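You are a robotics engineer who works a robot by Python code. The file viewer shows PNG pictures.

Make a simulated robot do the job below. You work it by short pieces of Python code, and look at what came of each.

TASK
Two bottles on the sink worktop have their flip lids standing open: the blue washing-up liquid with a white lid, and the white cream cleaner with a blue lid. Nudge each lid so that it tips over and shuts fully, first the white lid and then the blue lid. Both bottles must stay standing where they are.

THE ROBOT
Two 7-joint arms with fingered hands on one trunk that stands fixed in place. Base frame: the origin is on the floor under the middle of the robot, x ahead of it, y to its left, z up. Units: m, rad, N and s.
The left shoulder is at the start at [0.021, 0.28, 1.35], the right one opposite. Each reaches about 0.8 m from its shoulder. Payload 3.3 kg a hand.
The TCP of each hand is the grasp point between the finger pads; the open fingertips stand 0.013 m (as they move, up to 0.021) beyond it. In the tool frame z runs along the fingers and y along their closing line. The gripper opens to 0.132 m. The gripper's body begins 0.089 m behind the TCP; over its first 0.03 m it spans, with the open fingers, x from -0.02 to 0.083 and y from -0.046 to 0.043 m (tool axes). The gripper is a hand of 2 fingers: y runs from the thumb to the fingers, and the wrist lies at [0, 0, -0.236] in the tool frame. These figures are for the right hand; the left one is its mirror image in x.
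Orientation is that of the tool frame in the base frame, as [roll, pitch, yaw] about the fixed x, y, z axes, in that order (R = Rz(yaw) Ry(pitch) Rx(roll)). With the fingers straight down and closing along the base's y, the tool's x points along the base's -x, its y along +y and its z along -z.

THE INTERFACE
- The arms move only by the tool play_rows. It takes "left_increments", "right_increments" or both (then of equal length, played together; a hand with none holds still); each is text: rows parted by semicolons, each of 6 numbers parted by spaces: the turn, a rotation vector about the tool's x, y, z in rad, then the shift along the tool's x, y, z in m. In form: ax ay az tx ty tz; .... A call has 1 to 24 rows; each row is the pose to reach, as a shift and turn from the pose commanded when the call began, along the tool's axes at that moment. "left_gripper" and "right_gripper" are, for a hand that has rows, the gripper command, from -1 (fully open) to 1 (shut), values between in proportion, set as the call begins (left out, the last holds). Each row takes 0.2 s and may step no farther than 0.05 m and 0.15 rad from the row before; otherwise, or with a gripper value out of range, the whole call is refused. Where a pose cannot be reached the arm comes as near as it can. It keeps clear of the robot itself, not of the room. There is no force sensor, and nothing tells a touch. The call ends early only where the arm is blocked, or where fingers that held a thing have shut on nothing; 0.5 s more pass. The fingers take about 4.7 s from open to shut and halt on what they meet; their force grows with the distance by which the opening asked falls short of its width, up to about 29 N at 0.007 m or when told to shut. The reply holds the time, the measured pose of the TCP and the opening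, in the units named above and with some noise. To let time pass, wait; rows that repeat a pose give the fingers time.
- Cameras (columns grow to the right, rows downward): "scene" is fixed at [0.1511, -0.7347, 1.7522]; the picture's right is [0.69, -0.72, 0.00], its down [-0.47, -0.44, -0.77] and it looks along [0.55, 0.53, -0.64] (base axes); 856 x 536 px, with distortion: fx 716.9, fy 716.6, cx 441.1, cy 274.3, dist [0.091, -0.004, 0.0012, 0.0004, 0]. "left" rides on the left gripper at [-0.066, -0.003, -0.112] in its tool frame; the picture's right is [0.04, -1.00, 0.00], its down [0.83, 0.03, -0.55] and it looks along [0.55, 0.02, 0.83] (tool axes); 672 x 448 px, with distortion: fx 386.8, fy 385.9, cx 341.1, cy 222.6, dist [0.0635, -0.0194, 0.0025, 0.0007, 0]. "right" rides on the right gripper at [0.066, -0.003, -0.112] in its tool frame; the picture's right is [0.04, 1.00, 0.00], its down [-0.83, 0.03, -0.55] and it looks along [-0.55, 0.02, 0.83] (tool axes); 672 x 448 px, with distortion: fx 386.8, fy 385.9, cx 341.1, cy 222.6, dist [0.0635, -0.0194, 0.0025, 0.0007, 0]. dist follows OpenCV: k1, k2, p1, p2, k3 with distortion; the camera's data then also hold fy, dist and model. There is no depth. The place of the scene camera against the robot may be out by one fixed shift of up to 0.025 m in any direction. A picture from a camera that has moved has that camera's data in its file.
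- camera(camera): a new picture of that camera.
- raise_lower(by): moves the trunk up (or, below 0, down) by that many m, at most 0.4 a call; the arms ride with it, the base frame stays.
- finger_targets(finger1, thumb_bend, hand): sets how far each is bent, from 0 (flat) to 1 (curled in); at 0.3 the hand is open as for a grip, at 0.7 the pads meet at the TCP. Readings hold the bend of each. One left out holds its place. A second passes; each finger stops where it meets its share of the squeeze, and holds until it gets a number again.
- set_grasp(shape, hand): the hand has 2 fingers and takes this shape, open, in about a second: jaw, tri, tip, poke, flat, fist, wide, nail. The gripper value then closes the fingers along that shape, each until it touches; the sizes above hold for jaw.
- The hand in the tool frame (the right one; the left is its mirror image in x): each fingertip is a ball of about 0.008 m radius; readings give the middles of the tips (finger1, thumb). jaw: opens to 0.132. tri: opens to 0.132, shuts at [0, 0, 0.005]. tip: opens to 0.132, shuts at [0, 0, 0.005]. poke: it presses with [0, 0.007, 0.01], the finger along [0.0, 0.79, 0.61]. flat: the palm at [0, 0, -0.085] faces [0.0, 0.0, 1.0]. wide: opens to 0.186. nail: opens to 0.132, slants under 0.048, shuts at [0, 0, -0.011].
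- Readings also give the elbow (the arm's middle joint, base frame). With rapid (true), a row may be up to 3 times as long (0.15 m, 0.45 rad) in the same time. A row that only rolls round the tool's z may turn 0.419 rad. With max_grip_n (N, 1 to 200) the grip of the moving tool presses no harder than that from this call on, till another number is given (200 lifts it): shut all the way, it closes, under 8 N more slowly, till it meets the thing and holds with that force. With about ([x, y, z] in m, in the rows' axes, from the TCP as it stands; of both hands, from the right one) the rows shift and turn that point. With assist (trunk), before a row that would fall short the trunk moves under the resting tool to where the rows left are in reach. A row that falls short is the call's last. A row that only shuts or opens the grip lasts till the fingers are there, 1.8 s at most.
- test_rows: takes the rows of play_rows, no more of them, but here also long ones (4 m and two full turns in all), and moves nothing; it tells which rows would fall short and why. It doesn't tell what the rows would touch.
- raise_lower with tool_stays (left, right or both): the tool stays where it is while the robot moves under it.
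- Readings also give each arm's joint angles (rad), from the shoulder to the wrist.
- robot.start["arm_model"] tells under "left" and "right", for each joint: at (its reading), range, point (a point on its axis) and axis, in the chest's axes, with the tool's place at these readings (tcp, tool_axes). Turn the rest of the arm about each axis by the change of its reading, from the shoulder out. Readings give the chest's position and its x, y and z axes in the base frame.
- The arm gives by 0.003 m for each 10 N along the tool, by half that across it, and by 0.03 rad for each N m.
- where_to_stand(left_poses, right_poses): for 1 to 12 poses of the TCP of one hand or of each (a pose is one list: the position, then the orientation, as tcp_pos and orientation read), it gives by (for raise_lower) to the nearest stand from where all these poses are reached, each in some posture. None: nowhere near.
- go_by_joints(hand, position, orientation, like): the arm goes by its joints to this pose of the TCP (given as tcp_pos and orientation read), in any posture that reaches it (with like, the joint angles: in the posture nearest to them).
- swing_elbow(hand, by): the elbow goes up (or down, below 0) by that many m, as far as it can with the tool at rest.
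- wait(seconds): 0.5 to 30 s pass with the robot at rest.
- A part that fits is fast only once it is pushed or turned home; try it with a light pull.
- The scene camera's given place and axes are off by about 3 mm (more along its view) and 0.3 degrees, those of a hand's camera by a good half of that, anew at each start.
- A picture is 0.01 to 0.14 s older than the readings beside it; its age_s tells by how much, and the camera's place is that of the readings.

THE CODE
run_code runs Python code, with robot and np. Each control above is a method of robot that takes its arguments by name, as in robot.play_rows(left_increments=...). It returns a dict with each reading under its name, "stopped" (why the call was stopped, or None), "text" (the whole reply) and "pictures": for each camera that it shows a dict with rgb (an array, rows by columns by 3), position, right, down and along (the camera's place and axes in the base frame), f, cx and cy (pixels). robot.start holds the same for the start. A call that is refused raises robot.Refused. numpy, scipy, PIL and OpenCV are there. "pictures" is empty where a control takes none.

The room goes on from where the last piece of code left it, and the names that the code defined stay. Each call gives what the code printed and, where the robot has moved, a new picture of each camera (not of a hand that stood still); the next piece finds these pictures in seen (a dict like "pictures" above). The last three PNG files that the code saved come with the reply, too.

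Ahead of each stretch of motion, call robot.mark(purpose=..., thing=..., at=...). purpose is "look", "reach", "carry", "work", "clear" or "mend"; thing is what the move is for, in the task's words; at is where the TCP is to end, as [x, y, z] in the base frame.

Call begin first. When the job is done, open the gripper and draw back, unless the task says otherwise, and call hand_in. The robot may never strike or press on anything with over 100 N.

Request:
begin()

```text
The code runs in /workdir/runs/start0.
time: 0.0
left_tcp_pos: [0.2837, -0.0148, 1.3857]
left_orientation: [3.14, -0.001, -3.141]
left_gripper_width: 0.1321
left_shape: jaw
left_bend: [0.3, 0.3]
left_fingertips: [[0.0004, 0.0746, 0.0053], [-0.0003, -0.0746, 0.005]]
left_joint angles: [2.89, -0.302, -2.166, 1.227, -0.789, 1.504, -1.354]
left_elbow: [0.1038, 0.1688, 1.6068]
right_tcp_pos: [0.2805, -0.431, 1.3277]
right_orientation: [3.139, -0.001, -3.141]
right_gripper_width: 0.1317
right_shape: jaw
right_bend: [0.3, 0.3]
right_fingertips: [[0.0, 0.0739, 0.004], [0.0005, -0.0747, 0.0043]]
right_joint angles: [-0.042, 2.56, 0.288, 1.798, -1.428, 0.995, 0.485]
right_elbow: [0.0596, -0.4334, 1.5972]
trunk travel left (down, up): [-0.631, 0.13]
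chest position: [0.0034, -0.0025, 1.3489]
chest axes: [[1.0, 0.0, -0.005], [0.0, 1.0, 0.002], [0.005, -0.002, 1.0]]
at 0 s; pictures: scene, right, left
```

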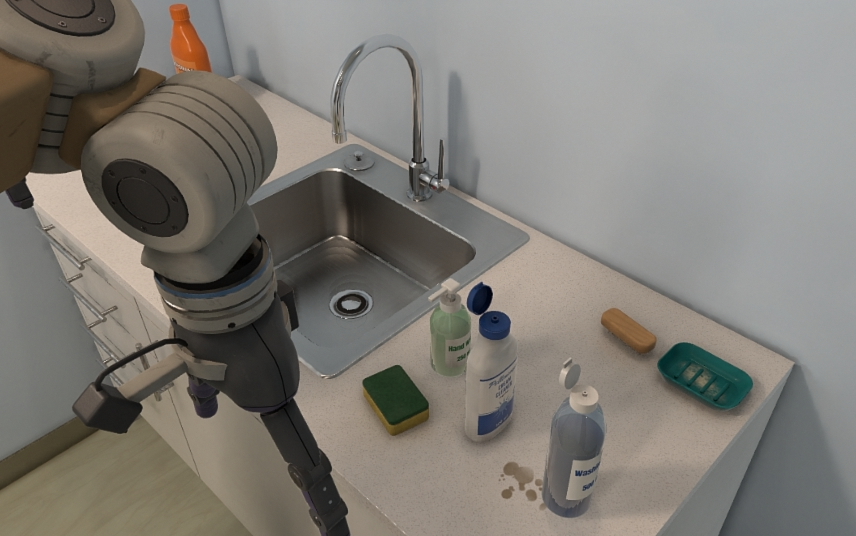

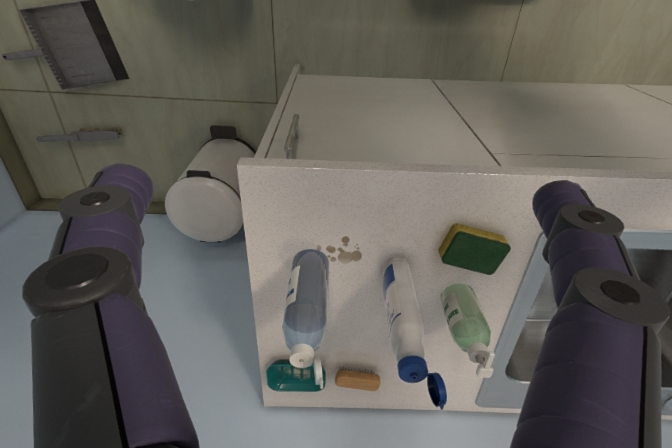

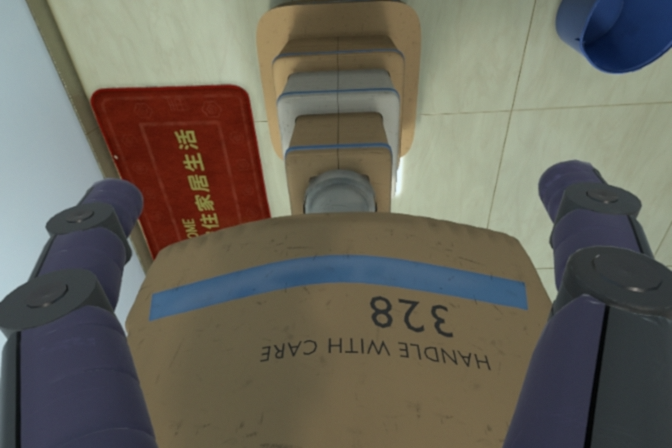

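```python
import cv2, json
from PIL import Image
S=robot.start
print(S.keys())
for k,p in S['pictures'].items():
    print(k,{a:(b if a!='rgb' else b.shape) for a,b in p.items()})
print(S['arm_model'])
def crop(p,x0,y0,x1,y1,s,name,grid=True):
    im=p['rgb'][y0:y1,x0:x1]
    im=cv2.resize(im,None,fx=s,fy=s,interpolation=cv2.INTER_CUBIC).copy()
    if grid:
        st=10 if s>=5 else 20
        for x in range((x0//st+1)*st,x1,st):
            X=int((x-x0+.5)*s); cv2.line(im,(X,0),(X,8),(255,255,0),1); cv2.putText(im,str(x),(X-12,20),0,0.35,(255,0,0),1)
        for y in range((y0//st+1)*st,y1,st):
            Y=int((y-y0+.5)*s); cv2.line(im,(0,Y),(8,Y),(255,255,0),1); cv2.putText(im,str(y),(10,Y+4),0,0.35,(255,0,0),1)
    Image.fromarray(im).save(name)
P0=S['pictures']
crop(P0['scene'],450,265,620,435,6,'a.png')
crop(P0['right'],275,325,460,425,6,'b.png')
```

```text
dict_keys(['stopped', 'text', 'time', 'left_tcp_pos', 'left_orientation', 'left_gripper_width', 'left_shape', 'left_bend', 'left_fingertips', 'left_joint angles', 'left_elbow', 'right_tcp_pos', 'right_orientation', 'right_gripper_width', 'right_shape', 'right_bend', 'right_fingertips', 'right_joint angles', 'right_elbow', 'trunk travel left (down, up)', 'chest position', 'chest axes', 'pictures', 'arm_model'])
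scene {'position': array([ 0.1511, -0.7347,  1.7522]), 'right': array([ 0.6909, -0.7229,  0.    ]), 'down': array([-0.4655, -0.4449, -0.7651]), 'along': array([ 0.5531,  0.5286, -0.6439]), 'f': 716.9, 'cx': 441.1, 'cy': 274.3, 'fy': 716.6, 'dist': array([ 0.091 , -0.004 ,  0.0012,  0.0004,  0.    ]), 'model': 'radial', 'age_s': 0.066, 'rgb': (536, 856, 3)}
right {'position': array([ 0.2149, -0.4349,  1.4398]), 'right': array([-0.041 ,  0.9992,  0.0024]), 'down': array([0.833 , 0.0328, 0.5522]), 'along': array([ 0.5517,  0.0246, -0.8337]), 'f': 386.8, 'cx': 341.1, 'cy': 222.6, 'fy': 385.9, 'dist': array([ 0.0635, -0.0194,  0.0025,  0.0007,  0.    ]), 'model': 'radial', 'age_s': 0.019, 'rgb': (448, 672, 3)}
left {'position': array([ 0.3521, -0.0178,  1.4958]), 'right': array([-0.0409, -0.9992, -0.0012]), 'down': array([-0.8315,  0.0335,  0.5544]), 'along': array([-0.5539,  0.0237, -0.8322]), 'f': 386.8, 'cx': 341.1, 'cy': 222.6, 'fy': 385.9, 'dist': array([ 0.0635, -0.0194,  0.0025,  0.0007,  0.    ]), 'model': 'radial', 'age_s': 0.025, 'rgb': (448, 672, 3)}
{'left': {'at': [2.89061, -0.30194, -2.1663, 1.22662, -0.78959, 1.50447, -1.35438], 'range': [[-1.15192, 2.96706], [-0.40143, 2.56563], [-2.56563, 2.56563], [0.03491, 2.51327], [-1.46608, 1.46608], [-2.00713, 2.00713], [-3.00197, 3.00197]], 'point': [[0.0171, 0.2169, 0.0005], [0.0171, 0.283, 0.0004], [0.0376, 0.2572, 0.0813], [0.0992, 0.1745, 0.2594], [0.2066, 0.007, 0.2796], [0.2756, -0.0082, 0.2753], [0.276, -0.0084, 0.2203]], 'axis': [[0.0, -1.0, 0.002], [-0.9692, 0.0005, 0.2463], [-0.2352, 0.2955, -0.9259], [0.8435, 0.5354, -0.0433], [-0.0584, 0.0113, -0.9982], [0.2148, 0.9766, -0.0015], [-0.0063, 0.003, 1.0]], 'slides': [False, False, False, False, False, False, False], 'tcp': [0.2771, -0.0089, 0.039], 'tool_axes':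 [[-1.0, 0.0002, -0.0063], [0.0002, 1.0, -0.003], [0.0063, -0.003, -1.0]]}, 'right': {'at': [-0.04136, 2.5597, 0.28868, 1.79751, -1.42698, 0.99466, 0.48538], 'range': [[-1.15192, 2.96706], [-0.40143, 2.56563], [-2.56563, 2.56563], [0.03491, 2.51327], [-1.46608, 1.46608], [-2.00713, 2.00713], [-3.00197, 3.00197]], 'point': [[0.0171, -0.2114, 0.0014], [0.0171, -0.2775, 0.0015], [0.0199, -0.3253, 0.0745], [0.0539, -0.4303, 0.2483], [0.2455, -0.3735, 0.2577], [0.2734, -0.4261, 0.2194], [0.2738, -0.4262, 0.1644]], 'axis': [[0.0, -1.0, 0.002], [-0.9992, 0.0001, 0.0391], [0.0327, -0.5479, 0.8359], [-0.2638, 0.802, 0.5359], [0.2486, -0.4803, 0.8411], [0.8845, 0.4664, 0.0049], [0.0066, -0.0019, -1.0]], 'slides': [False, False, False, False, False, False, False], 'tcp': [0.275, -0.4266, -0.0169], 'tool_axes': [[-1.0, 0.0002, -0.0066], [0.0002, 1.0, -0.0019], [0.0066, -0.0019, -1.0]]}}
at 0 s; pictures: a.png, b.png
```

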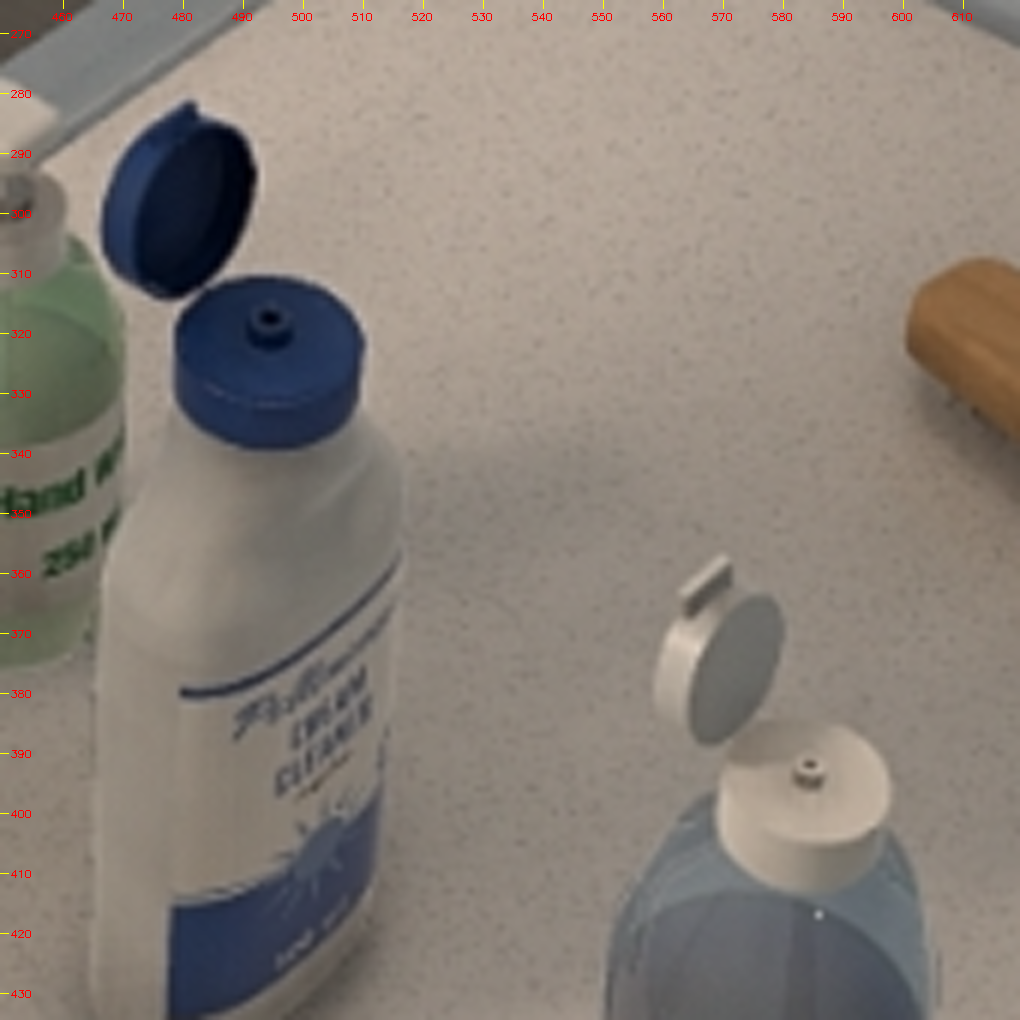

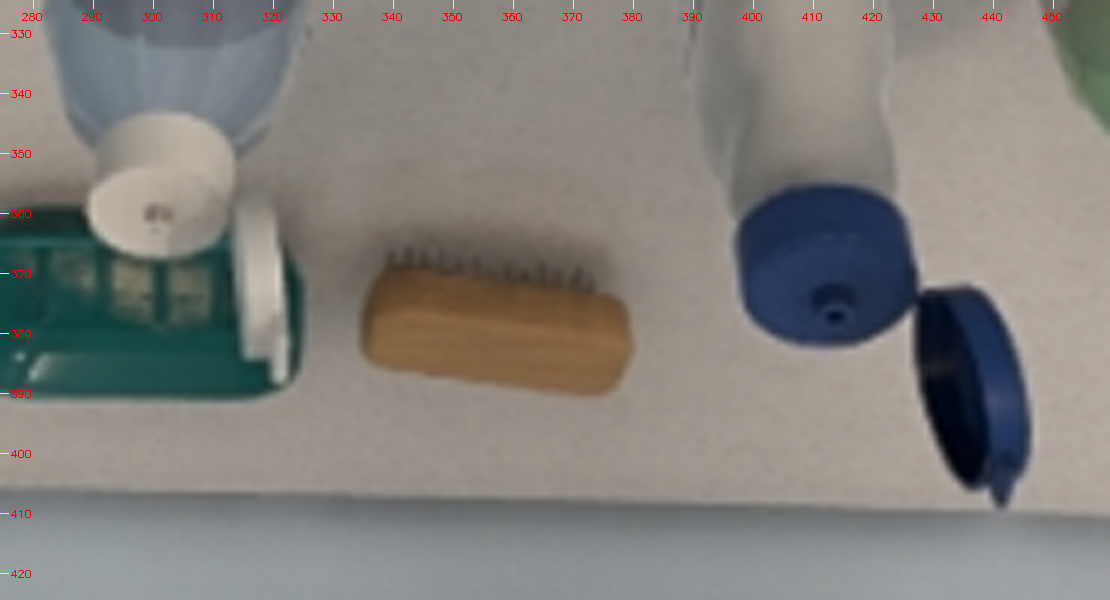

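```python
from scipy.spatial.transform import Rotation as Rot
from scipy.optimize import least_squares
def K(p): return np.array([[p['f'],0,p['cx']],[0,p['fy'],p['cy']],[0,0,1]])
def Rc(p):
    M=np.array([p['right'],p['down'],p['along']]); u,s,vt=np.linalg.svd(M); return u@vt
def ray(p,uv):
    n=cv2.undistortPoints(np.array([[uv]],float),K(p),np.array(p['dist']))[0,0]
    d=Rc(p).T@np.array([n[0],n[1],1]); return np.array(p['position']),d/np.linalg.norm(d)
def proj(p,X):
    X=np.atleast_2d(X).astype(float); Xc=(X-p['position'])@Rc(p).T
    return cv2.projectPoints(Xc,np.zeros(3),np.zeros(3),K(p),np.array(p['dist']))[0][:,0]
def tri(obs):
    A=np.zeros((3,3));b=np.zeros(3);rs=[ray(p,uv) for p,uv in obs]
    for o,d in rs:
        M=np.eye(3)-np.outer(d,d);A+=M;b+=M@o
    X=np.linalg.solve(A,b)
    return X,[round(float(np.linalg.norm(np.cross(X-o,d))),4) for o,d in rs]
def onz(p,uv,z):
    o,d=ray(p,uv);return o+d*(z-o[2])/d[2]
np.set_printoptions(precision=4,suppress=True)
sc,rc=P0['scene'],P0['right']
for n,a,b in [('w spout',(584.6,391.8),(301,360.5)),('b spout',(494.5,317.5),(413.6,377)),('w tab',(567,361.5),(321.3,384)),('b tab',(478,285),(441.7,405)),
  ('corner back',(794.5,363),(263.5,405.5)),('sponge',(400,365.5),(494,274)),('spot',(507,492.5),(345.5,239.5)),('pump',(451,284),(485,372))]:
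    print(n,*tri([(sc,a),(rc,b)]))
crop(sc,0,150,360,536,3,'a.png')
crop(sc,400,250,660,536,4,'b.png')
crop(rc,230,140,560,448,3,'c.png')
```

```text
w spout [ 0.6733 -0.4697  1.0972] [0.0016, 0.0016]
b spout [ 0.6942 -0.3127  1.1019] [0.0002, 0.0002]
w tab [ 0.6713 -0.4412  1.1317] [0.0, 0.0]
b tab [ 0.6929 -0.2831  1.142 ] [0.0002, 0.0002]
corner back [ 1.1283 -0.5861  0.8842] [0.0009, 0.0009]
sponge [ 0.6869 -0.1289  0.8811] [0.0021, 0.0021]
spot [ 0.6233 -0.4082  0.8804] [0.002, 0.002]
pump [ 0.7494 -0.1832  1.0489] [0.0003, 0.0003]
at 0 s; pictures: a.png, b.png, c.png
```

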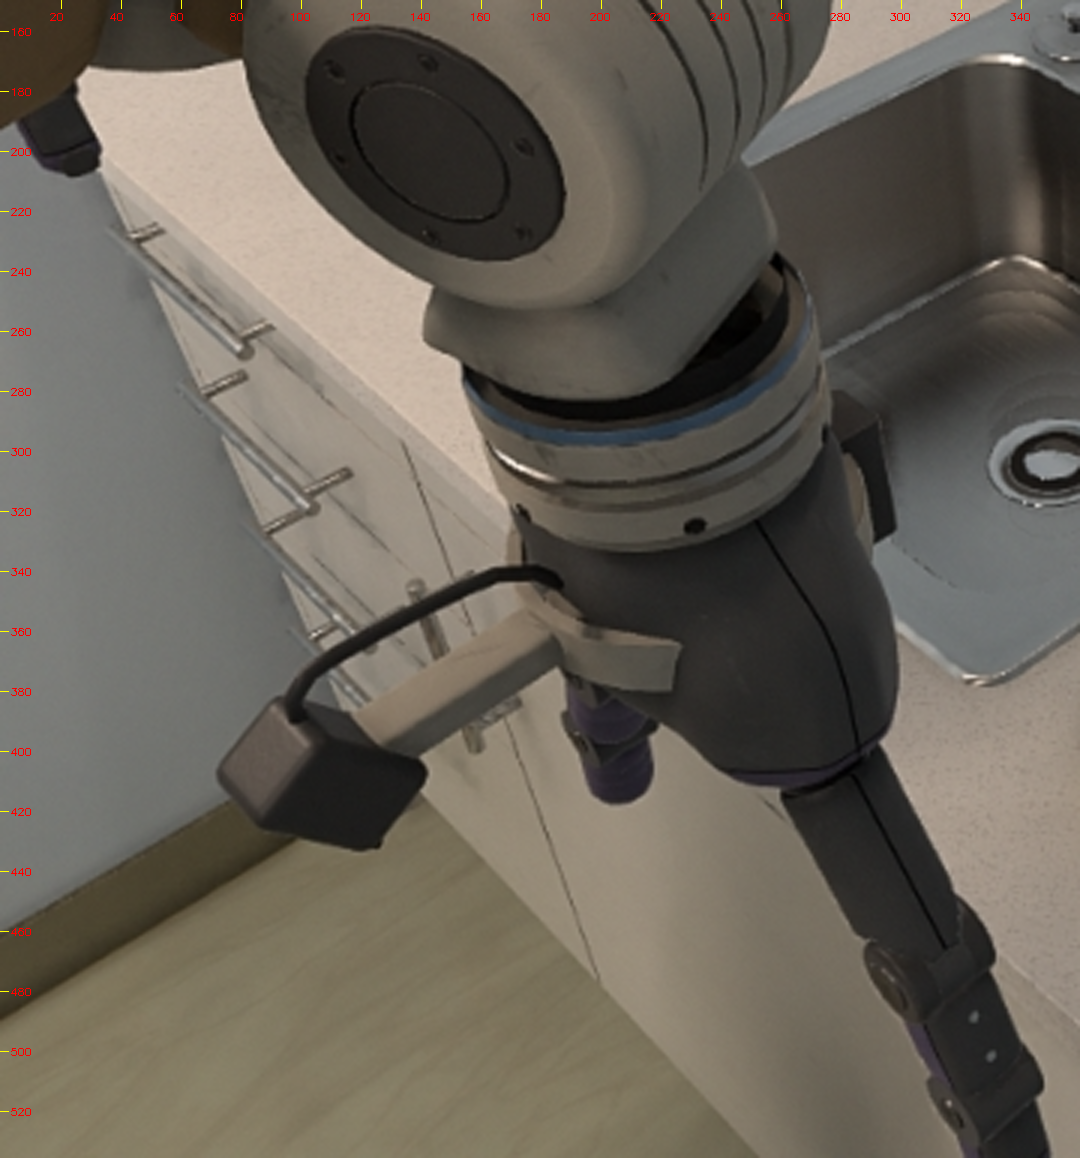

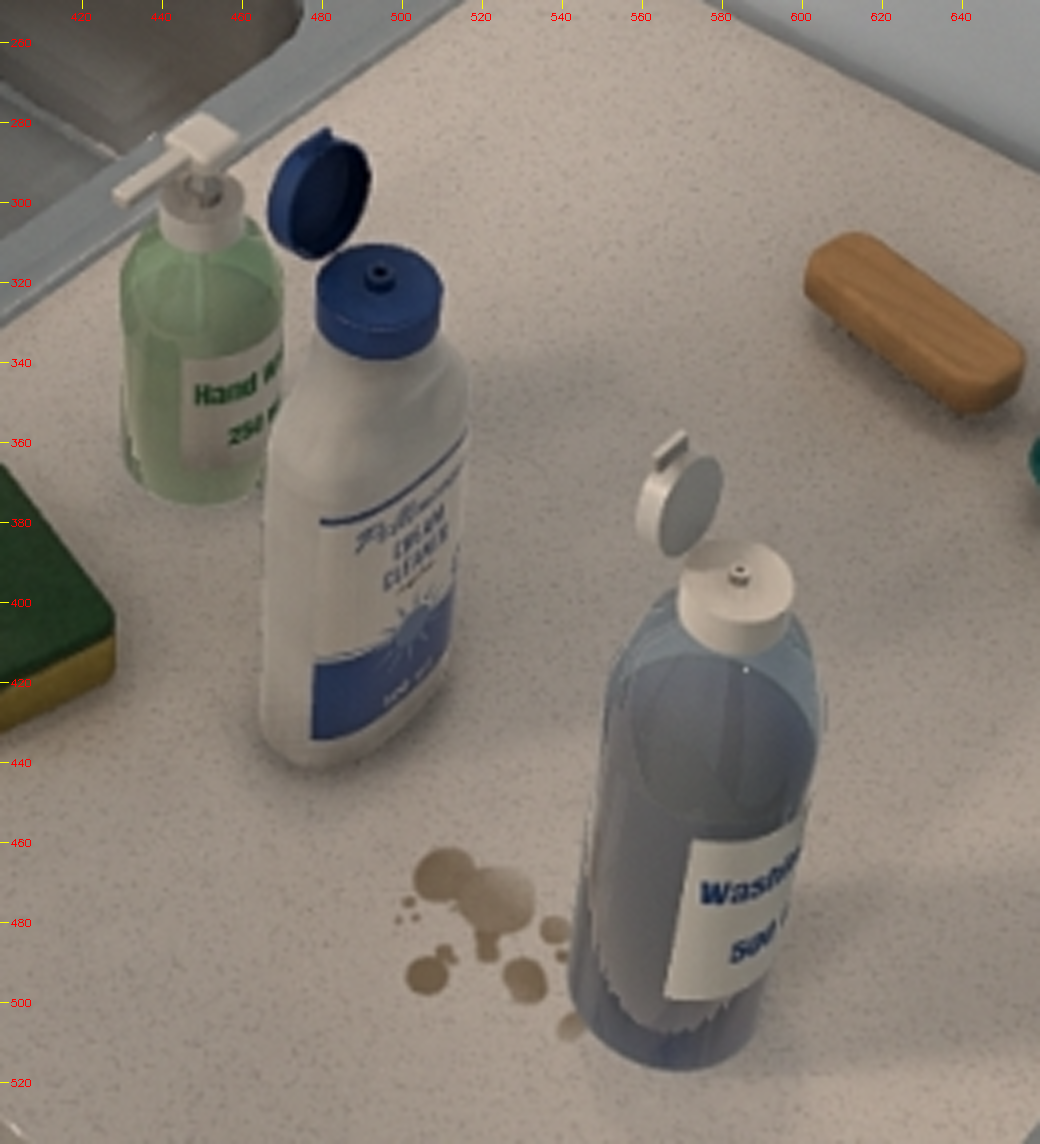

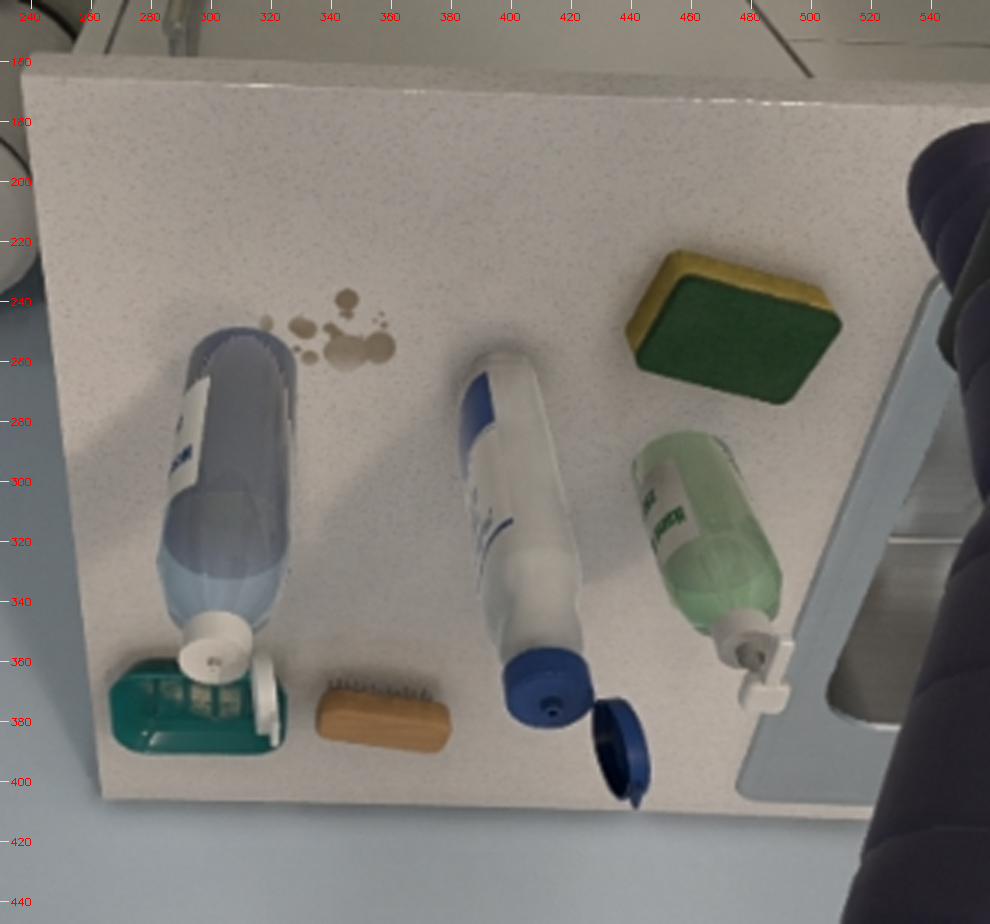

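```python
def Rof(o): return Rot.from_euler('xyz',o).as_matrix()
R0=Rof(S['right_orientation']); p0=np.array(S['right_tcp_pos'])
print('tip pred',proj(sc,p0+R0@np.array(S['right_fingertips'][0])), proj(sc,rc['position']))
cmd={'p':p0.copy(),'R':R0.copy()}
def Rtool(pitch,yaw=0):
    # pitch: degrees below horizontal; camera under the hand
    a=np.radians(pitch); z=np.array([np.cos(a),0,-np.sin(a)]); y=np.array([0,1.,0]); x=np.cross(y,z)
    return Rot.from_euler('z',yaw,degrees=True).as_matrix()@np.array([x,y,z]).T
def rows(poses):
    out=[]
    for p,R in poses:
        rv=Rot.from_matrix(cmd['R'].T@R).as_rotvec(); t=cmd['R'].T@(np.array(p)-cmd['p'])
        out.append(' '.join('%.5f'%v for v in [*rv,*t]))
    return '; '.join(out)
def line(p1,R1,n,pa=None,Ra=None,ease=True):
    pa=cmd['p'] if pa is None else np.array(pa); Ra=cmd['R'] if Ra is None else Ra
    rv=Rot.from_matrix(Ra.T@R1).as_rotvec(); out=[]
    for i in range(1,n+1):
        s=i/n
        if ease: s=s*s*(3-2*s)
        out.append((pa+(np.array(p1)-pa)*s,Ra@Rot.from_rotvec(rv*s).as_matrix()))
    return out
for pit in (30,35,40,45,50):
    R=Rtool(pit)
    ps=[([0.60,-0.41,1.15],R),([0.675,-0.41,1.125],R),([0.675,-0.48,1.125],R),([0.675,-0.475,1.10],R),([0.68,-0.45,1.18],R),([0.695,-0.25,1.18],R),([0.695,-0.25,1.13],R),([0.695,-0.32,1.11],R)]
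    print(pit,robot.test_rows(right_increments=rows(ps))['text'])
    print(robot.where_to_stand(right_poses=[[*p,*Rot.from_matrix(r).as_euler('xyz')] for p,r in ps])['text'])
```

```text
tip pred [[197.2622 406.5074]] [[121.2756 415.1301]]
30 right hand would fall short: row 2, 3, 4, 6, 7, 8 (row 2: joint 1, 2 at its end (1 is at the shoulder); short by 0.008 m and 0.0 rad; another posture of the arm reaches the last pose; with assist the robot looks for a place from which the rows are in reach)
right fingertips at the last pose, as now bent (base frame): [[0.699, -0.246, 1.109], [0.699, -0.394, 1.109]]
by: -0.1
35 right hand would fall short: row 2, 3, 4, 6, 7, 8 (row 2: joint 1, 2 at its end (1 is at the shoulder); short by 0.006 m and 0.0 rad; another posture of the arm reaches the last pose; with assist the robot looks for a place from which the rows are in reach)
right fingertips at the last pose, as now bent (base frame): [[0.699, -0.246, 1.109], [0.699, -0.394, 1.109]]
by: -0.1
40 right hand would fall short: row 2, 3, 4, 6, 7, 8 (row 2: joint 1, 2 at its end (1 is at the shoulder); short by 0.007 m and 0.0 rad; another posture of the arm reaches the last pose; with assist the robot looks for a place from which the rows are in reach)
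right fingertips at the last pose, as now bent (base frame): [[0.699, -0.246, 1.108], [0.699, -0.394, 1.109]]
by: -0.1
45 right hand would fall short: row 2, 3, 4, 5, 6, 7, 8 (row 2: joint 1, 2 at its end (1 is at the shoulder); short by 0.014 m and 0.0 rad; another posture of the arm reaches the last pose; with assist the robot looks for a place from which the rows are in reach)
right fingertips at the last pose, as now bent (base frame): [[0.698, -0.246, 1.108], [0.698, -0.394, 1.108]]
by: 0.0
50 right hand would fall short: row 2, 3, 4, 5, 6, 7, 8 (row 2: joint 1, 2 at its end (1 is at the shoulder); short by 0.024 m and 0.0 rad; another posture of the arm reaches the last pose; with assist the robot looks for a place from which the rows are in reach)
right fingertips at the last pose, as now bent (base frame): [[0.698, -0.246, 1.108], [0.698, -0.394, 1.108]]
by: None
at 0 s; pictures: scene
```

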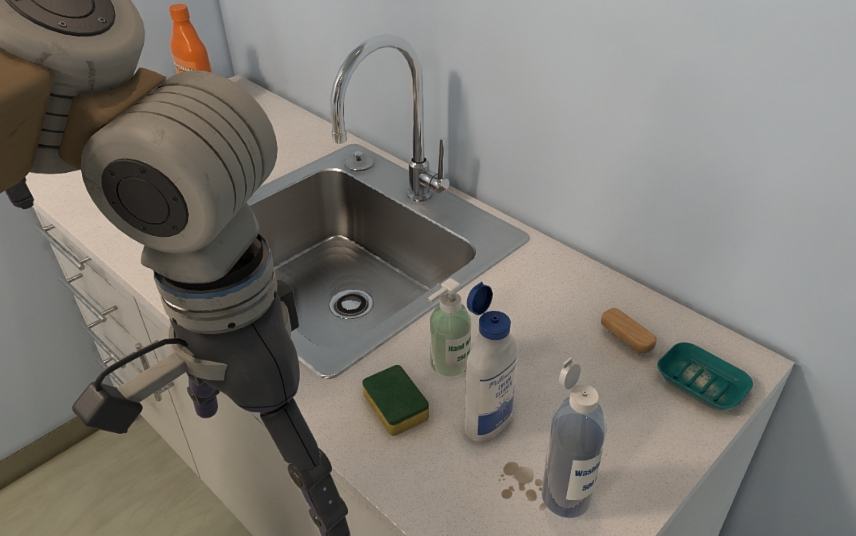

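```python
AM=S['arm_model']['right']
lo,hi=np.array(AM['range']).T
def fk(q,chest=None,axes=None):
    chest=np.array(S['chest position']) if chest is None else np.array(chest); A=np.array(S['chest axes'] if axes is None else axes).T
    R=np.eye(3);t=np.zeros(3);pts=[]
    for i in range(7):
        a=np.array(AM['axis'][i]);a/=np.linalg.norm(a);c=np.array(AM['point'][i])
        pts.append(chest+A@(R@c+t))
        Ri=Rot.from_rotvec(a*(q[i]-AM['at'][i])).as_matrix()
        t=R@(c-Ri@c)+t;R=R@Ri
    return chest+A@(R@np.array(AM['tcp'])+t),A@R@np.array(AM['tool_axes']).T,np.array(pts)
def ik(p,R,q0,dz=0,w=0.002):
    ch=np.array(S['chest position'])+[0,0,dz]
    def f(q):
        a,b,_=fk(q,ch);return np.r_[a-p,0.3*Rot.from_matrix(R.T@b).as_rotvec(),w*(q-q0)]
    r=least_squares(f,np.clip(q0,lo+1e-3,hi-1e-3),bounds=(lo,hi));return r.x,np.linalg.norm(r.fun[:6]),fk(r.x,ch)[2][3]
q0=np.array(AM['at']);print(fk(q0))
for dz in (0,-0.1,-0.15,-0.2):
  for pit in (30,40):
    for p in ([0.675,-0.48,1.10],[0.695,-0.25,1.13],[0.695,-0.32,1.11]):
        print(dz,pit,p)
        for qs in (np.array([-0.9,2.4,0.3,1,-1.,0.5,0.4]),np.array([0.9,0.5,0,1,0,0,0.])):
            q,e,el=ik(np.array(p),Rtool(pit),qs,dz);print('   ',q.round(2),round(e,4),el.round(2))
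```

```text
(array([ 0.2783, -0.4291,  1.3298]), array([[-1.    ,  0.0002,  0.0016],
       [ 0.0002,  1.    ,  0.0001],
       [-0.0016,  0.0001, -1.    ]]), array([[ 0.0205, -0.2139,  1.3498],
       [ 0.0205, -0.28  ,  1.3498],
       [ 0.0237, -0.3279,  1.4226],
       [ 0.0585, -0.4333,  1.5961],
       [ 0.2502, -0.3765,  1.6046],
       [ 0.2779, -0.429 ,  1.5661],
       [ 0.278 , -0.429 ,  1.5111]]))
0 30 [0.675, -0.48, 1.1]
    [-1.15  2.57  0.05  1.26  0.27 -0.22  1.  ] 0.0306 [ 0.26 -0.44  1.42]
    [ 0.9   0.76 -0.56  1.01 -0.56 -0.35 -0.57] 0.0 [ 0.21 -0.47  1.23]
0 30 [0.695, -0.25, 1.13]
    [-1.15  2.57  0.72  1.58 -0.27 -0.47  0.86] 0.0686 [ 0.26 -0.42  1.43]
    [ 0.96  0.4  -0.72  1.27 -0.38 -0.9  -0.49] 0.0 [ 0.26 -0.38  1.21]
0 30 [0.695, -0.32, 1.11]
    [-1.15  2.57  0.54  1.49 -0.13 -0.4   0.87] 0.0516 [ 0.26 -0.43  1.43]
    [ 0.91  0.52 -0.65  1.22 -0.42 -0.74 -0.52] 0.0 [ 0.24 -0.41  1.21]
0 40 [0.675, -0.48, 1.1]
    [-1.15  2.57  0.15  1.16  0.1   0.02  0.99] 0.0257 [ 0.26 -0.44  1.42]
    [ 1.11  0.69 -0.59  0.78 -0.79 -0.43 -0.6 ] 0.0 [ 0.24 -0.45  1.27]
0 40 [0.695, -0.25, 1.13]
    [-1.15  2.57  0.8   1.51 -0.43 -0.3   0.88] 0.0719 [ 0.26 -0.42  1.44]
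    [ 1.1   0.31 -0.62  1.07 -0.7  -0.95 -0.39] 0.0 [ 0.28 -0.35  1.24]
0 40 [0.695, -0.32, 1.11]
    [-1.15  2.57  0.63  1.41 -0.3  -0.22  0.87] 0.0525 [ 0.26 -0.42  1.43]
    [ 1.07  0.45 -0.6   1.03 -0.71 -0.8  -0.43] 0.0 [ 0.27 -0.39  1.24]
-0.1 30 [0.675, -0.48, 1.1]
    [-1.14  2.31  0.68  1.2  -0.18 -0.04  0.57] 0.0 [ 0.22 -0.48  1.32]
    [ 1.1   0.8  -0.5   1.08 -0.83 -0.49 -0.46] 0.0 [ 0.22 -0.48  1.17]
-0.1 30 [0.695, -0.25, 1.13]
    [-1.15  2.57  1.02  1.48 -0.56 -0.42  0.81] 0.0338 [ 0.26 -0.42  1.34]
    [ 1.14  0.36 -0.55  1.28 -0.75 -1.04 -0.34] 0.0 [ 0.28 -0.37  1.15]
-0.1 30 [0.695, -0.32, 1.11]
    [-1.15  2.57  0.85  1.36 -0.42 -0.32  0.79] 0.0059 [ 0.26 -0.42  1.34]
    [ 1.1   0.51 -0.54  1.27 -0.77 -0.88 -0.35] 0.0 [ 0.26 -0.41  1.15]
-0.1 40 [0.675, -0.48, 1.1]
    [-1.13  2.42  0.7   1.01 -0.39  0.2   0.59] 0.0 [ 0.24 -0.46  1.33]
    [ 1.33  0.69 -0.54  0.76 -1.02 -0.57 -0.53] 0.0 [ 0.25 -0.45  1.22]
-0.1 40 [0.695, -0.25, 1.13]
    [-1.15  2.57  1.12  1.4  -0.72 -0.25  0.78] 0.048 [ 0.26 -0.42  1.34]
    [ 1.32  0.27 -0.5   0.99 -1.01 -1.06 -0.26] 0.0 [ 0.3  -0.34  1.2 ]
-0.1 40 [0.695, -0.32, 1.11]
    [-1.15  2.57  0.97  1.26 -0.62 -0.14  0.74] 0.0203 [ 0.26 -0.42  1.34]
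    [ 1.29  0.42 -0.53  0.99 -1.01 -0.9  -0.29] 0.0 [ 0.29 -0.39  1.2 ]
-0.15 30 [0.675, -0.48, 1.1]
    [-1.02  2.32  0.69  1.2  -0.29  0.02  0.57] 0.0 [ 0.21 -0.48  1.29]
    [ 1.24  0.79 -0.49  1.04 -0.95 -0.54 -0.43] 0.0 [ 0.23 -0.48  1.15]
-0.15 30 [0.695, -0.25, 1.13]
    [-1.15  2.57  1.2   1.42 -0.71 -0.4   0.75] 0.0276 [ 0.26 -0.42  1.29]
    [ 1.26  0.32 -0.48  1.22 -0.92 -1.09 -0.27] 0.0 [ 0.3  -0.36  1.14]
-0.15 30 [0.695, -0.32, 1.11]
    [-1.11  2.57  0.98  1.3  -0.57 -0.27  0.75] 0.0 [ 0.26 -0.42  1.3 ]
    [ 1.23  0.49 -0.51  1.22 -0.93 -0.91 -0.27] 0.0 [ 0.28 -0.4   1.13]
-0.15 40 [0.675, -0.48, 1.1]
    [-1.04  2.45  0.7   0.96 -0.48  0.28  0.58] 0.0 [ 0.24 -0.45  1.3 ]
    [ 1.48  0.66 -0.52  0.65 -1.1  -0.63 -0.56] 0.0001 [ 0.26 -0.45  1.2 ]
-0.15 40 [0.695, -0.25, 1.13]
    [-1.15  2.57  1.29  1.33 -0.87 -0.24  0.71] 0.047 [ 0.26 -0.42  1.3 ]
    [ 1.46  0.23 -0.47  0.87 -1.1  -1.08 -0.22] 0.0 [ 0.31 -0.33  1.19]
-0.15 40 [0.695, -0.32, 1.11]
    [-1.15  2.57  1.18  1.18 -0.8  -0.12  0.63] 0.0173 [ 0.26 -0.42  1.29]
    [ 1.43  0.4  -0.52  0.89 -1.12 -0.92 -0.26] 0.0 [ 0.3  -0.38  1.18]
-0.2 30 [0.675, -0.48, 1.1]
    [-0.93  2.35  0.7   1.15 -0.39  0.11  0.57] 0.0 [ 0.21 -0.47  1.26]
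    [ 1.4   0.76 -0.5   0.94 -1.06 -0.58 -0.43] 0.0 [ 0.24 -0.47  1.14]
-0.2 30 [0.695, -0.25, 1.13]
    [-1.15  2.57  1.38  1.35 -0.85 -0.38  0.67] 0.0289 [ 0.26 -0.42  1.25]
    [ 1.41  0.28 -0.45  1.11 -1.05 -1.11 -0.22] 0.0 [ 0.3  -0.35  1.13]
-0.2 30 [0.695, -0.32, 1.11]
    [-1.08  2.57  1.14  1.23 -0.72 -0.22  0.67] 0.0001 [ 0.25 -0.42  1.26]
    [ 1.37  0.46 -0.5   1.13 -1.06 -0.93 -0.22] 0.0 [ 0.29 -0.4   1.12]
-0.2 40 [0.675, -0.48, 1.1]
    [-0.97  2.51  0.69  0.86 -0.56  0.39  0.56] 0.0 [ 0.24 -0.44  1.27]
    [ 1.64  0.59 -0.42  0.47 -1.11 -0.76 -0.71] 0.0001 [ 0.27 -0.43  1.19]
-0.2 40 [0.695, -0.25, 1.13]
    [-1.15  2.57  1.47  1.27 -1.   -0.25  0.63] 0.0526 [ 0.26 -0.41  1.25]
    [ 1.61  0.19 -0.43  0.71 -1.12 -1.1  -0.28] 0.0 [ 0.31 -0.32  1.19]
-0.2 40 [0.695, -0.32, 1.11]
    [-1.15  2.57  1.39  1.1  -0.96 -0.15  0.51] 0.0223 [ 0.26 -0.42  1.25]
    [ 1.58  0.35 -0.49  0.74 -1.17 -0.95 -0.29] 0.0 [ 0.3  -0.37  1.18]
at 0 s; pictures: none, as the robot has not moved
```

```python
W1=np.array([0.58,-0.41,1.19]);RW1=Rtool(40)
for qs in ([0.7,0.6,-0.5,1.5,-0.6,-0.6,-0.5],[0.5,1.0,-0.3,1.5,-0.6,-0.4,-0.3],[0.3,1.2,-0.1,1.5,-0.6,-0.4,-0.3]):
    qW,e,el=ik(W1,RW1,np.array(qs));print(qW,e,el)
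    for s in np.linspace(0,1,9):
        p,R,pts=fk(q0+(qW-q0)*s);print('  ',round(s,2),p.round(3),R[:,2].round(2),pts[3].round(2))
```

```text
[ 1.0282  0.8661 -0.4389  1.6093 -1.363  -0.7032  0.1778] 4.580129676716923e-05 [ 0.2029 -0.4941  1.2691]
   0.0 [ 0.278 -0.429  1.33 ] [ 0.  0. -1.] [ 0.06 -0.43  1.6 ]
   0.12 [ 0.296 -0.488  1.318] [ 0.19  0.02 -0.98] [ 0.03 -0.48  1.56]
   0.25 [ 0.315 -0.535  1.293] [ 0.34  0.03 -0.94] [ 0.01 -0.52  1.51]
   0.38 [ 0.341 -0.565  1.259] [ 0.45  0.03 -0.89] [ 0.01 -0.55  1.45]
   0.5 [ 0.376 -0.575  1.221] [ 0.54  0.03 -0.84] [ 0.03 -0.57  1.4 ]
   0.62 [ 0.422 -0.563  1.189] [ 0.6   0.02 -0.8 ] [ 0.06 -0.57  1.35]
   0.75 [ 0.475 -0.529  1.17 ] [ 0.66  0.02 -0.75] [ 0.1  -0.56  1.3 ]
   0.88 [ 0.53  -0.477  1.169] [ 0.71  0.01 -0.7 ] [ 0.15 -0.53  1.28]
   1.0 [ 0.58 -0.41  1.19] [ 0.77  0.   -0.64] [ 0.2  -0.49  1.27]
[ 1.0375  0.8768 -0.4623  1.6122 -1.3512 -0.6927  0.1856] 4.86617085518197e-05 [ 0.202  -0.4958  1.2715]
   0.0 [ 0.278 -0.429  1.33 ] [ 0.  0. -1.] [ 0.06 -0.43  1.6 ]
   0.12 [ 0.296 -0.488  1.318] [ 0.19  0.02 -0.98] [ 0.03 -0.48  1.56]
   0.25 [ 0.314 -0.535  1.293] [ 0.34  0.03 -0.94] [ 0.01 -0.52  1.51]
   0.38 [ 0.34  -0.565  1.258] [ 0.45  0.03 -0.89] [ 0.01 -0.55  1.46]
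   0.5 [ 0.376 -0.575  1.221] [ 0.54  0.03 -0.84] [ 0.03 -0.57  1.4 ]
   0.62 [ 0.421 -0.563  1.189] [ 0.6   0.02 -0.8 ] [ 0.06 -0.57  1.35]
   0.75 [ 0.475 -0.529  1.169] [ 0.66  0.02 -0.75] [ 0.1  -0.56  1.31]
   0.88 [ 0.53  -0.477  1.169] [ 0.71  0.01 -0.71] [ 0.15 -0.53  1.28]
   1.0 [ 0.58 -0.41  1.19] [ 0.77  0.   -0.64] [ 0.2  -0.5   1.27]
[ 1.0118  0.8461 -0.3959  1.6041 -1.3848 -0.7229  0.1632] 5.6521580657167974e-05 [ 0.2047 -0.4908  1.2647]
   0.0 [ 0.278 -0.429  1.33 ] [ 0.  0. -1.] [ 0.06 -0.43  1.6 ]
   0.12 [ 0.297 -0.487  1.318] [ 0.19  0.02 -0.98] [ 0.03 -0.48  1.56]
   0.25 [ 0.316 -0.534  1.293] [ 0.34  0.03 -0.94] [ 0.01 -0.52  1.51]
   0.38 [ 0.342 -0.565  1.259] [ 0.46  0.03 -0.89] [ 0.01 -0.55  1.45]
   0.5 [ 0.378 -0.575  1.222] [ 0.54  0.02 -0.84] [ 0.03 -0.57  1.4 ]
   0.62 [ 0.423 -0.563  1.19 ] [ 0.61  0.02 -0.79] [ 0.06 -0.57  1.34]
   0.75 [ 0.476 -0.529  1.171] [ 0.66  0.02 -0.75] [ 0.1  -0.56  1.3 ]
   0.88 [ 0.53  -0.477  1.169] [ 0.71  0.01 -0.7 ] [ 0.15 -0.53  1.27]
   1.0 [ 0.58 -0.41  1.19] [ 0.77  0.   -0.64] [ 0.2  -0.49  1.26]
at 0 s; pictures: none, as the robot has not moved
```

```python
W1=np.array([0.55,-0.43,1.19]);RW1=Rtool(40)
qW,e,el=ik(W1,RW1,np.array([1.0,1.0,-0.65,1.6,-1.1,-0.5,0.1]));print(qW,e,el)
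robot.mark(purpose='reach',thing='white lid of the blue washing-up liquid',at=W1.tolist())
r=robot.go_by_joints(hand='right',position=W1.tolist(),orientation=Rot.from_matrix(RW1).as_euler('xyz').tolist(),like=qW.tolist())
print(r['text']); cmd['p']=W1.copy();cmd['R']=RW1.copy(); r1=r
```

```text
[ 1.0624  1.0764 -0.6205  1.7584 -1.2626 -0.551   0.3022] 1.2441522110216167e-05 [ 0.1649 -0.5285  1.2952]
time: 3.5
left_tcp_pos: [0.2839, -0.015, 1.3858]
left_orientation: [3.14, -0.001, -3.141]
left_gripper_width: 0.1321
left_shape: jaw
left_bend: [0.3, 0.3]
left_fingertips: [[0.0004, 0.0746, 0.0053], [-0.0003, -0.0746, 0.005]]
left_joint angles: [2.89, -0.3, -2.162, 1.23, -0.796, 1.503, -1.358]
left_elbow: [0.1031, 0.1715, 1.6078]
right_tcp_pos: [0.5508, -0.4291, 1.1887]
right_orientation: [3.133, 0.872, 3.138]
right_gripper_width: 0.1318
right_shape: jaw
right_bend: [0.3, 0.3]
right_fingertips: [[0.0, 0.0739, 0.004], [0.0005, -0.0747, 0.0043]]
right_joint angles: [1.068, 1.084, -0.621, 1.782, -1.278, -0.546, 0.328]
right_elbow: [0.1633, -0.5299, 1.2974]
trunk travel left (down, up): [-0.631, 0.13]
chest position: [0.0046, -0.0034, 1.3496]
chest axes: [[1.0, 0.0, -0.0056], [0.0, 1.0, 0.0024], [0.0056, -0.0024, 1.0]]
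at 4 s; pictures: scene, right
```

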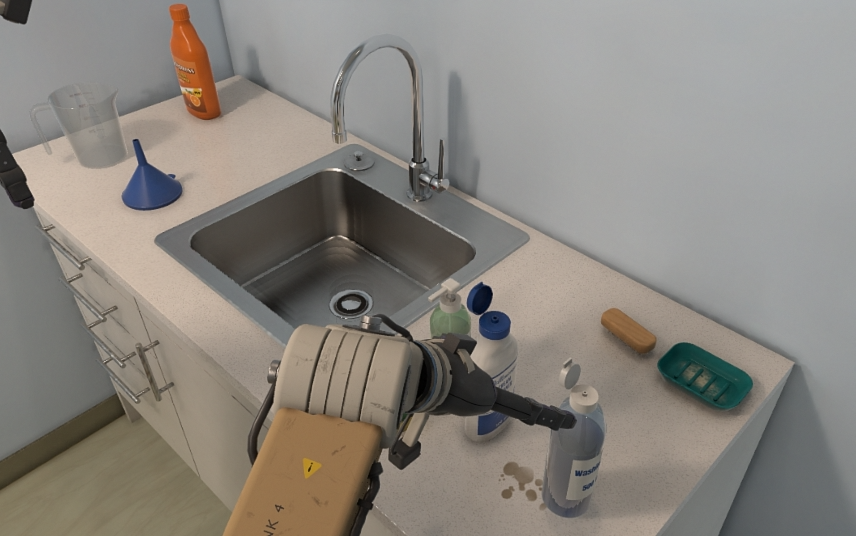

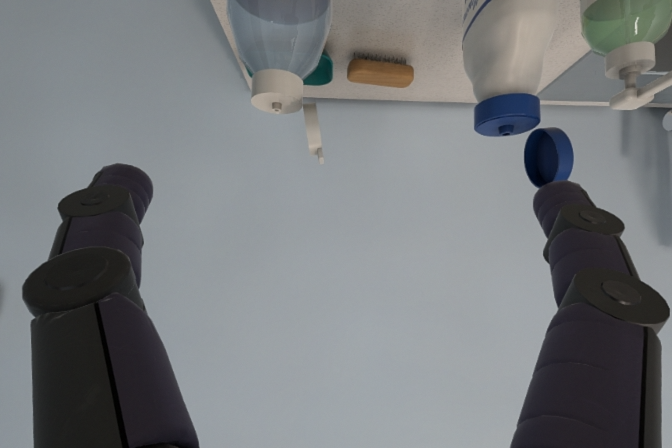

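```python
P1=dict(seen);rc1=P1['right'];sc1=P1['scene']
print({a:b for a,b in rc1.items() if a!='rgb'})
crop(rc1,240,60,345,172,9,'a.png')
crop(rc1,465,85,585,195,8,'b.png')
crop(sc1,520,345,620,440,10,'c.png')
def tips(r):
    return np.array(r['right_tcp_pos'])+np.array(r['right_fingertips'])@Rof(r['right_orientation']).T
print(proj(sc1,tips(r1)),proj(rc1,tips(r1)))
```

```text
{'position': array([ 0.4223, -0.4322,  1.212 ]), 'right': array([-0.0281,  0.9992, -0.0272]), 'down': array([0.1142, 0.0303, 0.993 ]), 'along': array([ 0.9931,  0.0248, -0.115 ]), 'f': 386.8, 'cx': 341.1, 'cy': 222.6, 'fy': 385.9, 'dist': array([ 0.0635, -0.0194,  0.0025,  0.0007,  0.    ]), 'model': 'radial', 'age_s': 0.04}
[[444.5248 344.0461]
 [554.3507 420.1984]] [[556.4716 199.796 ]
 [119.261  181.9009]]
at 4 s; pictures: a.png, b.png, c.png
```

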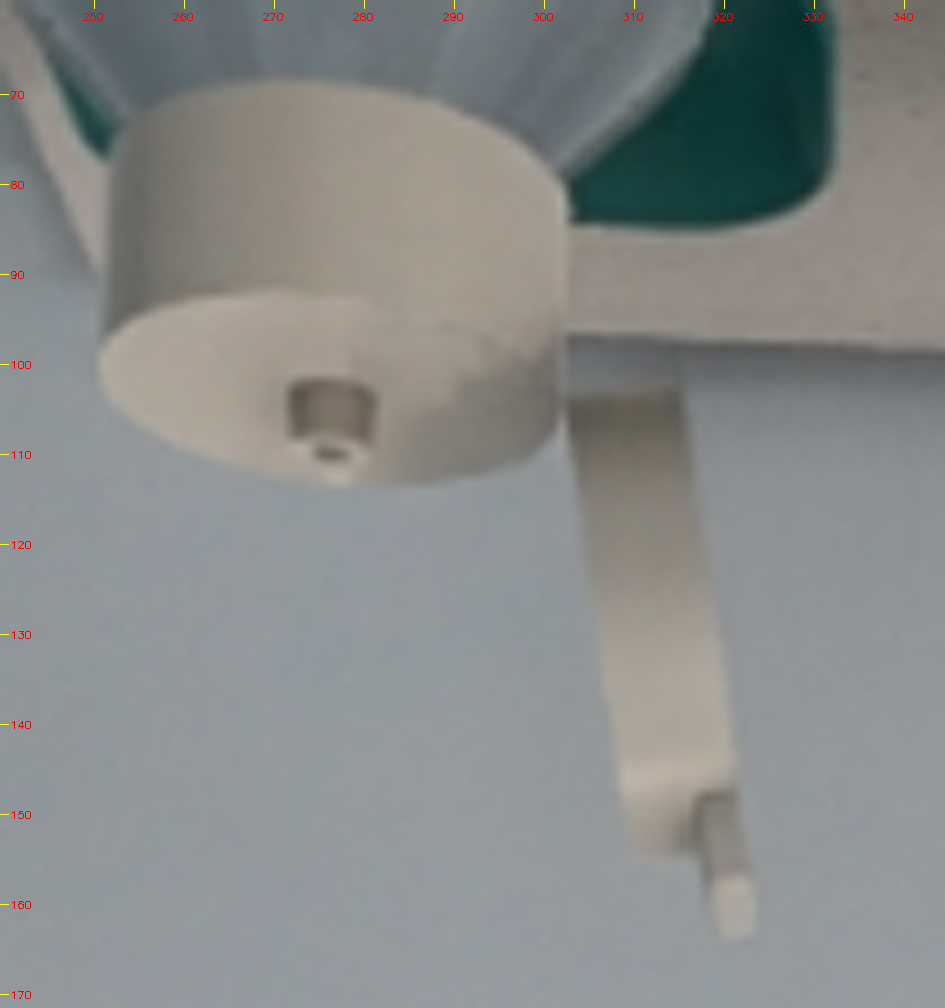

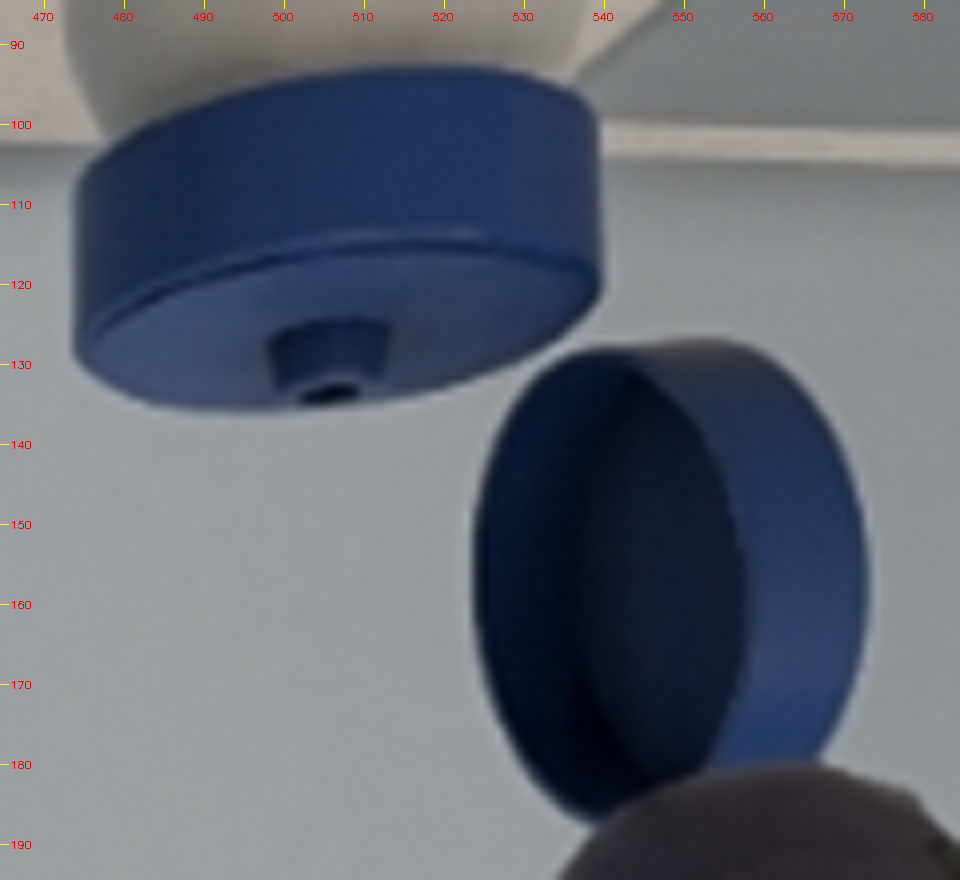

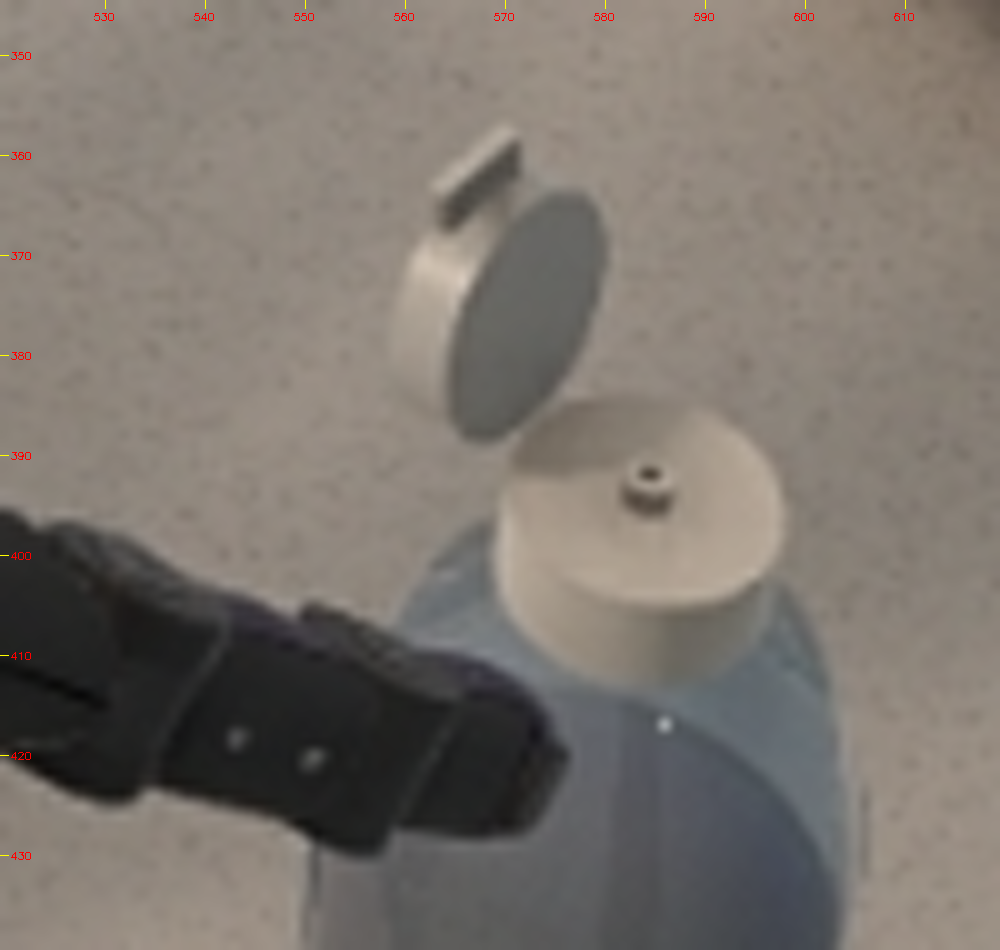

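```python
pts={'w spout':[(584.5,391.9),(301,360.5),(276.3,109.9)],'b spout':[(494.5,317.5),(413.6,377),(505.6,133.6)],'w tab':[(567,360.3),(321.3,384.5),(320.8,160.2)],
 'corner':[(794.5,363),(263.5,405.5),None],'spot':[(506.3,493.2),(345.3,239.3),None]}
for n,(a,b,c) in pts.items():
    if c: print(n,tri([(rc,b),(rc1,c)]))
def adj(p,dp,dr):
    q=dict(p);M=Rot.from_rotvec(dr).as_matrix();q['position']=np.array(p['position'])+dp
    for k in('right','down','along'):q[k]=M@np.array(p[k])
    return q
def adjh(p,v):
    Rm=Rc(p).T; return adj(p,Rm@v[:3],Rm@v[3:6])
names=list(pts)
def res(v):
    s=adj(sc,v[:3],v[3:6]);h0=adjh(rc,v[6:12]);h1=adjh(rc1,v[6:12]);out=[v[:3]/0.015,v[3:6]/0.004,v[6:9]/0.0015,v[9:12]/0.0025]
    for i,n in enumerate(names):
        X=v[12+3*i:15+3*i]
        for c,uv in zip((s,h0,h1),pts[n]):
            if uv: out.append((proj(c,X)[0]-uv)/0.6)
    out.append((proj(s,tips(S)[0])[0]-(206,405.8))/1.5);out.append((proj(s,tips(r1)[1])[0]-(566.8,419.3))/1.5)
    return np.concatenate(out)
v0=np.r_[np.zeros(12),np.concatenate([tri([(sc,pts[n][0]),(rc,pts[n][1])])[0] for n in names])]
sol=least_squares(res,v0,x_scale=0.01);v=sol.x;print(v[:12],sol.cost);print(v[12:].reshape(-1,3));print(sol.fun.round(1))
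print(np.sqrt(np.diag(np.linalg.inv(sol.jac.T@sol.jac)))[12:].reshape(-1,3))
```

```text
w spout (array([ 0.6382, -0.4669,  1.1223]), [0.0011, 0.0011])
b spout (array([ 0.6663, -0.3202,  1.1216]), [0.0003, 0.0003])
w tab (array([ 0.6469, -0.4403,  1.1489]), [0.0006, 0.0006])
[-0.002   0.0116 -0.0091  0.0005 -0.      0.0006 -0.0004  0.0002 -0.002
 -0.0015  0.0009 -0.0015] 5.802761067764229
[[ 0.6482 -0.4682  1.1183]
 [ 0.6693 -0.3185  1.1207]
 [ 0.6494 -0.4402  1.1486]
 [ 1.0869 -0.579   0.9113]
 [ 0.599  -0.4104  0.9129]]
[-0.1  0.8 -0.6  0.1 -0.   0.1 -0.3  0.1 -1.3 -0.6  0.4 -0.6 -0.7  0.1
  0.2  2.1 -0.3 -0.8  0.5  0.   0.1 -0.5  0.1  0.2  0.3 -0.3  0.6 -0.8
 -0.3  0.2 -0.  -0.2 -0.2 -0.3 -0.1  0.3  0.1  0.3  0.1 -0.1 -0.1  0.5]
[[0.0019 0.0011 0.0016]
 [0.0021 0.0017 0.0017]
 [0.0018 0.0011 0.0015]
 [0.007  0.0019 0.0048]
 [0.0032 0.0019 0.005 ]]
at 4 s; pictures: none, as the robot has not moved
```

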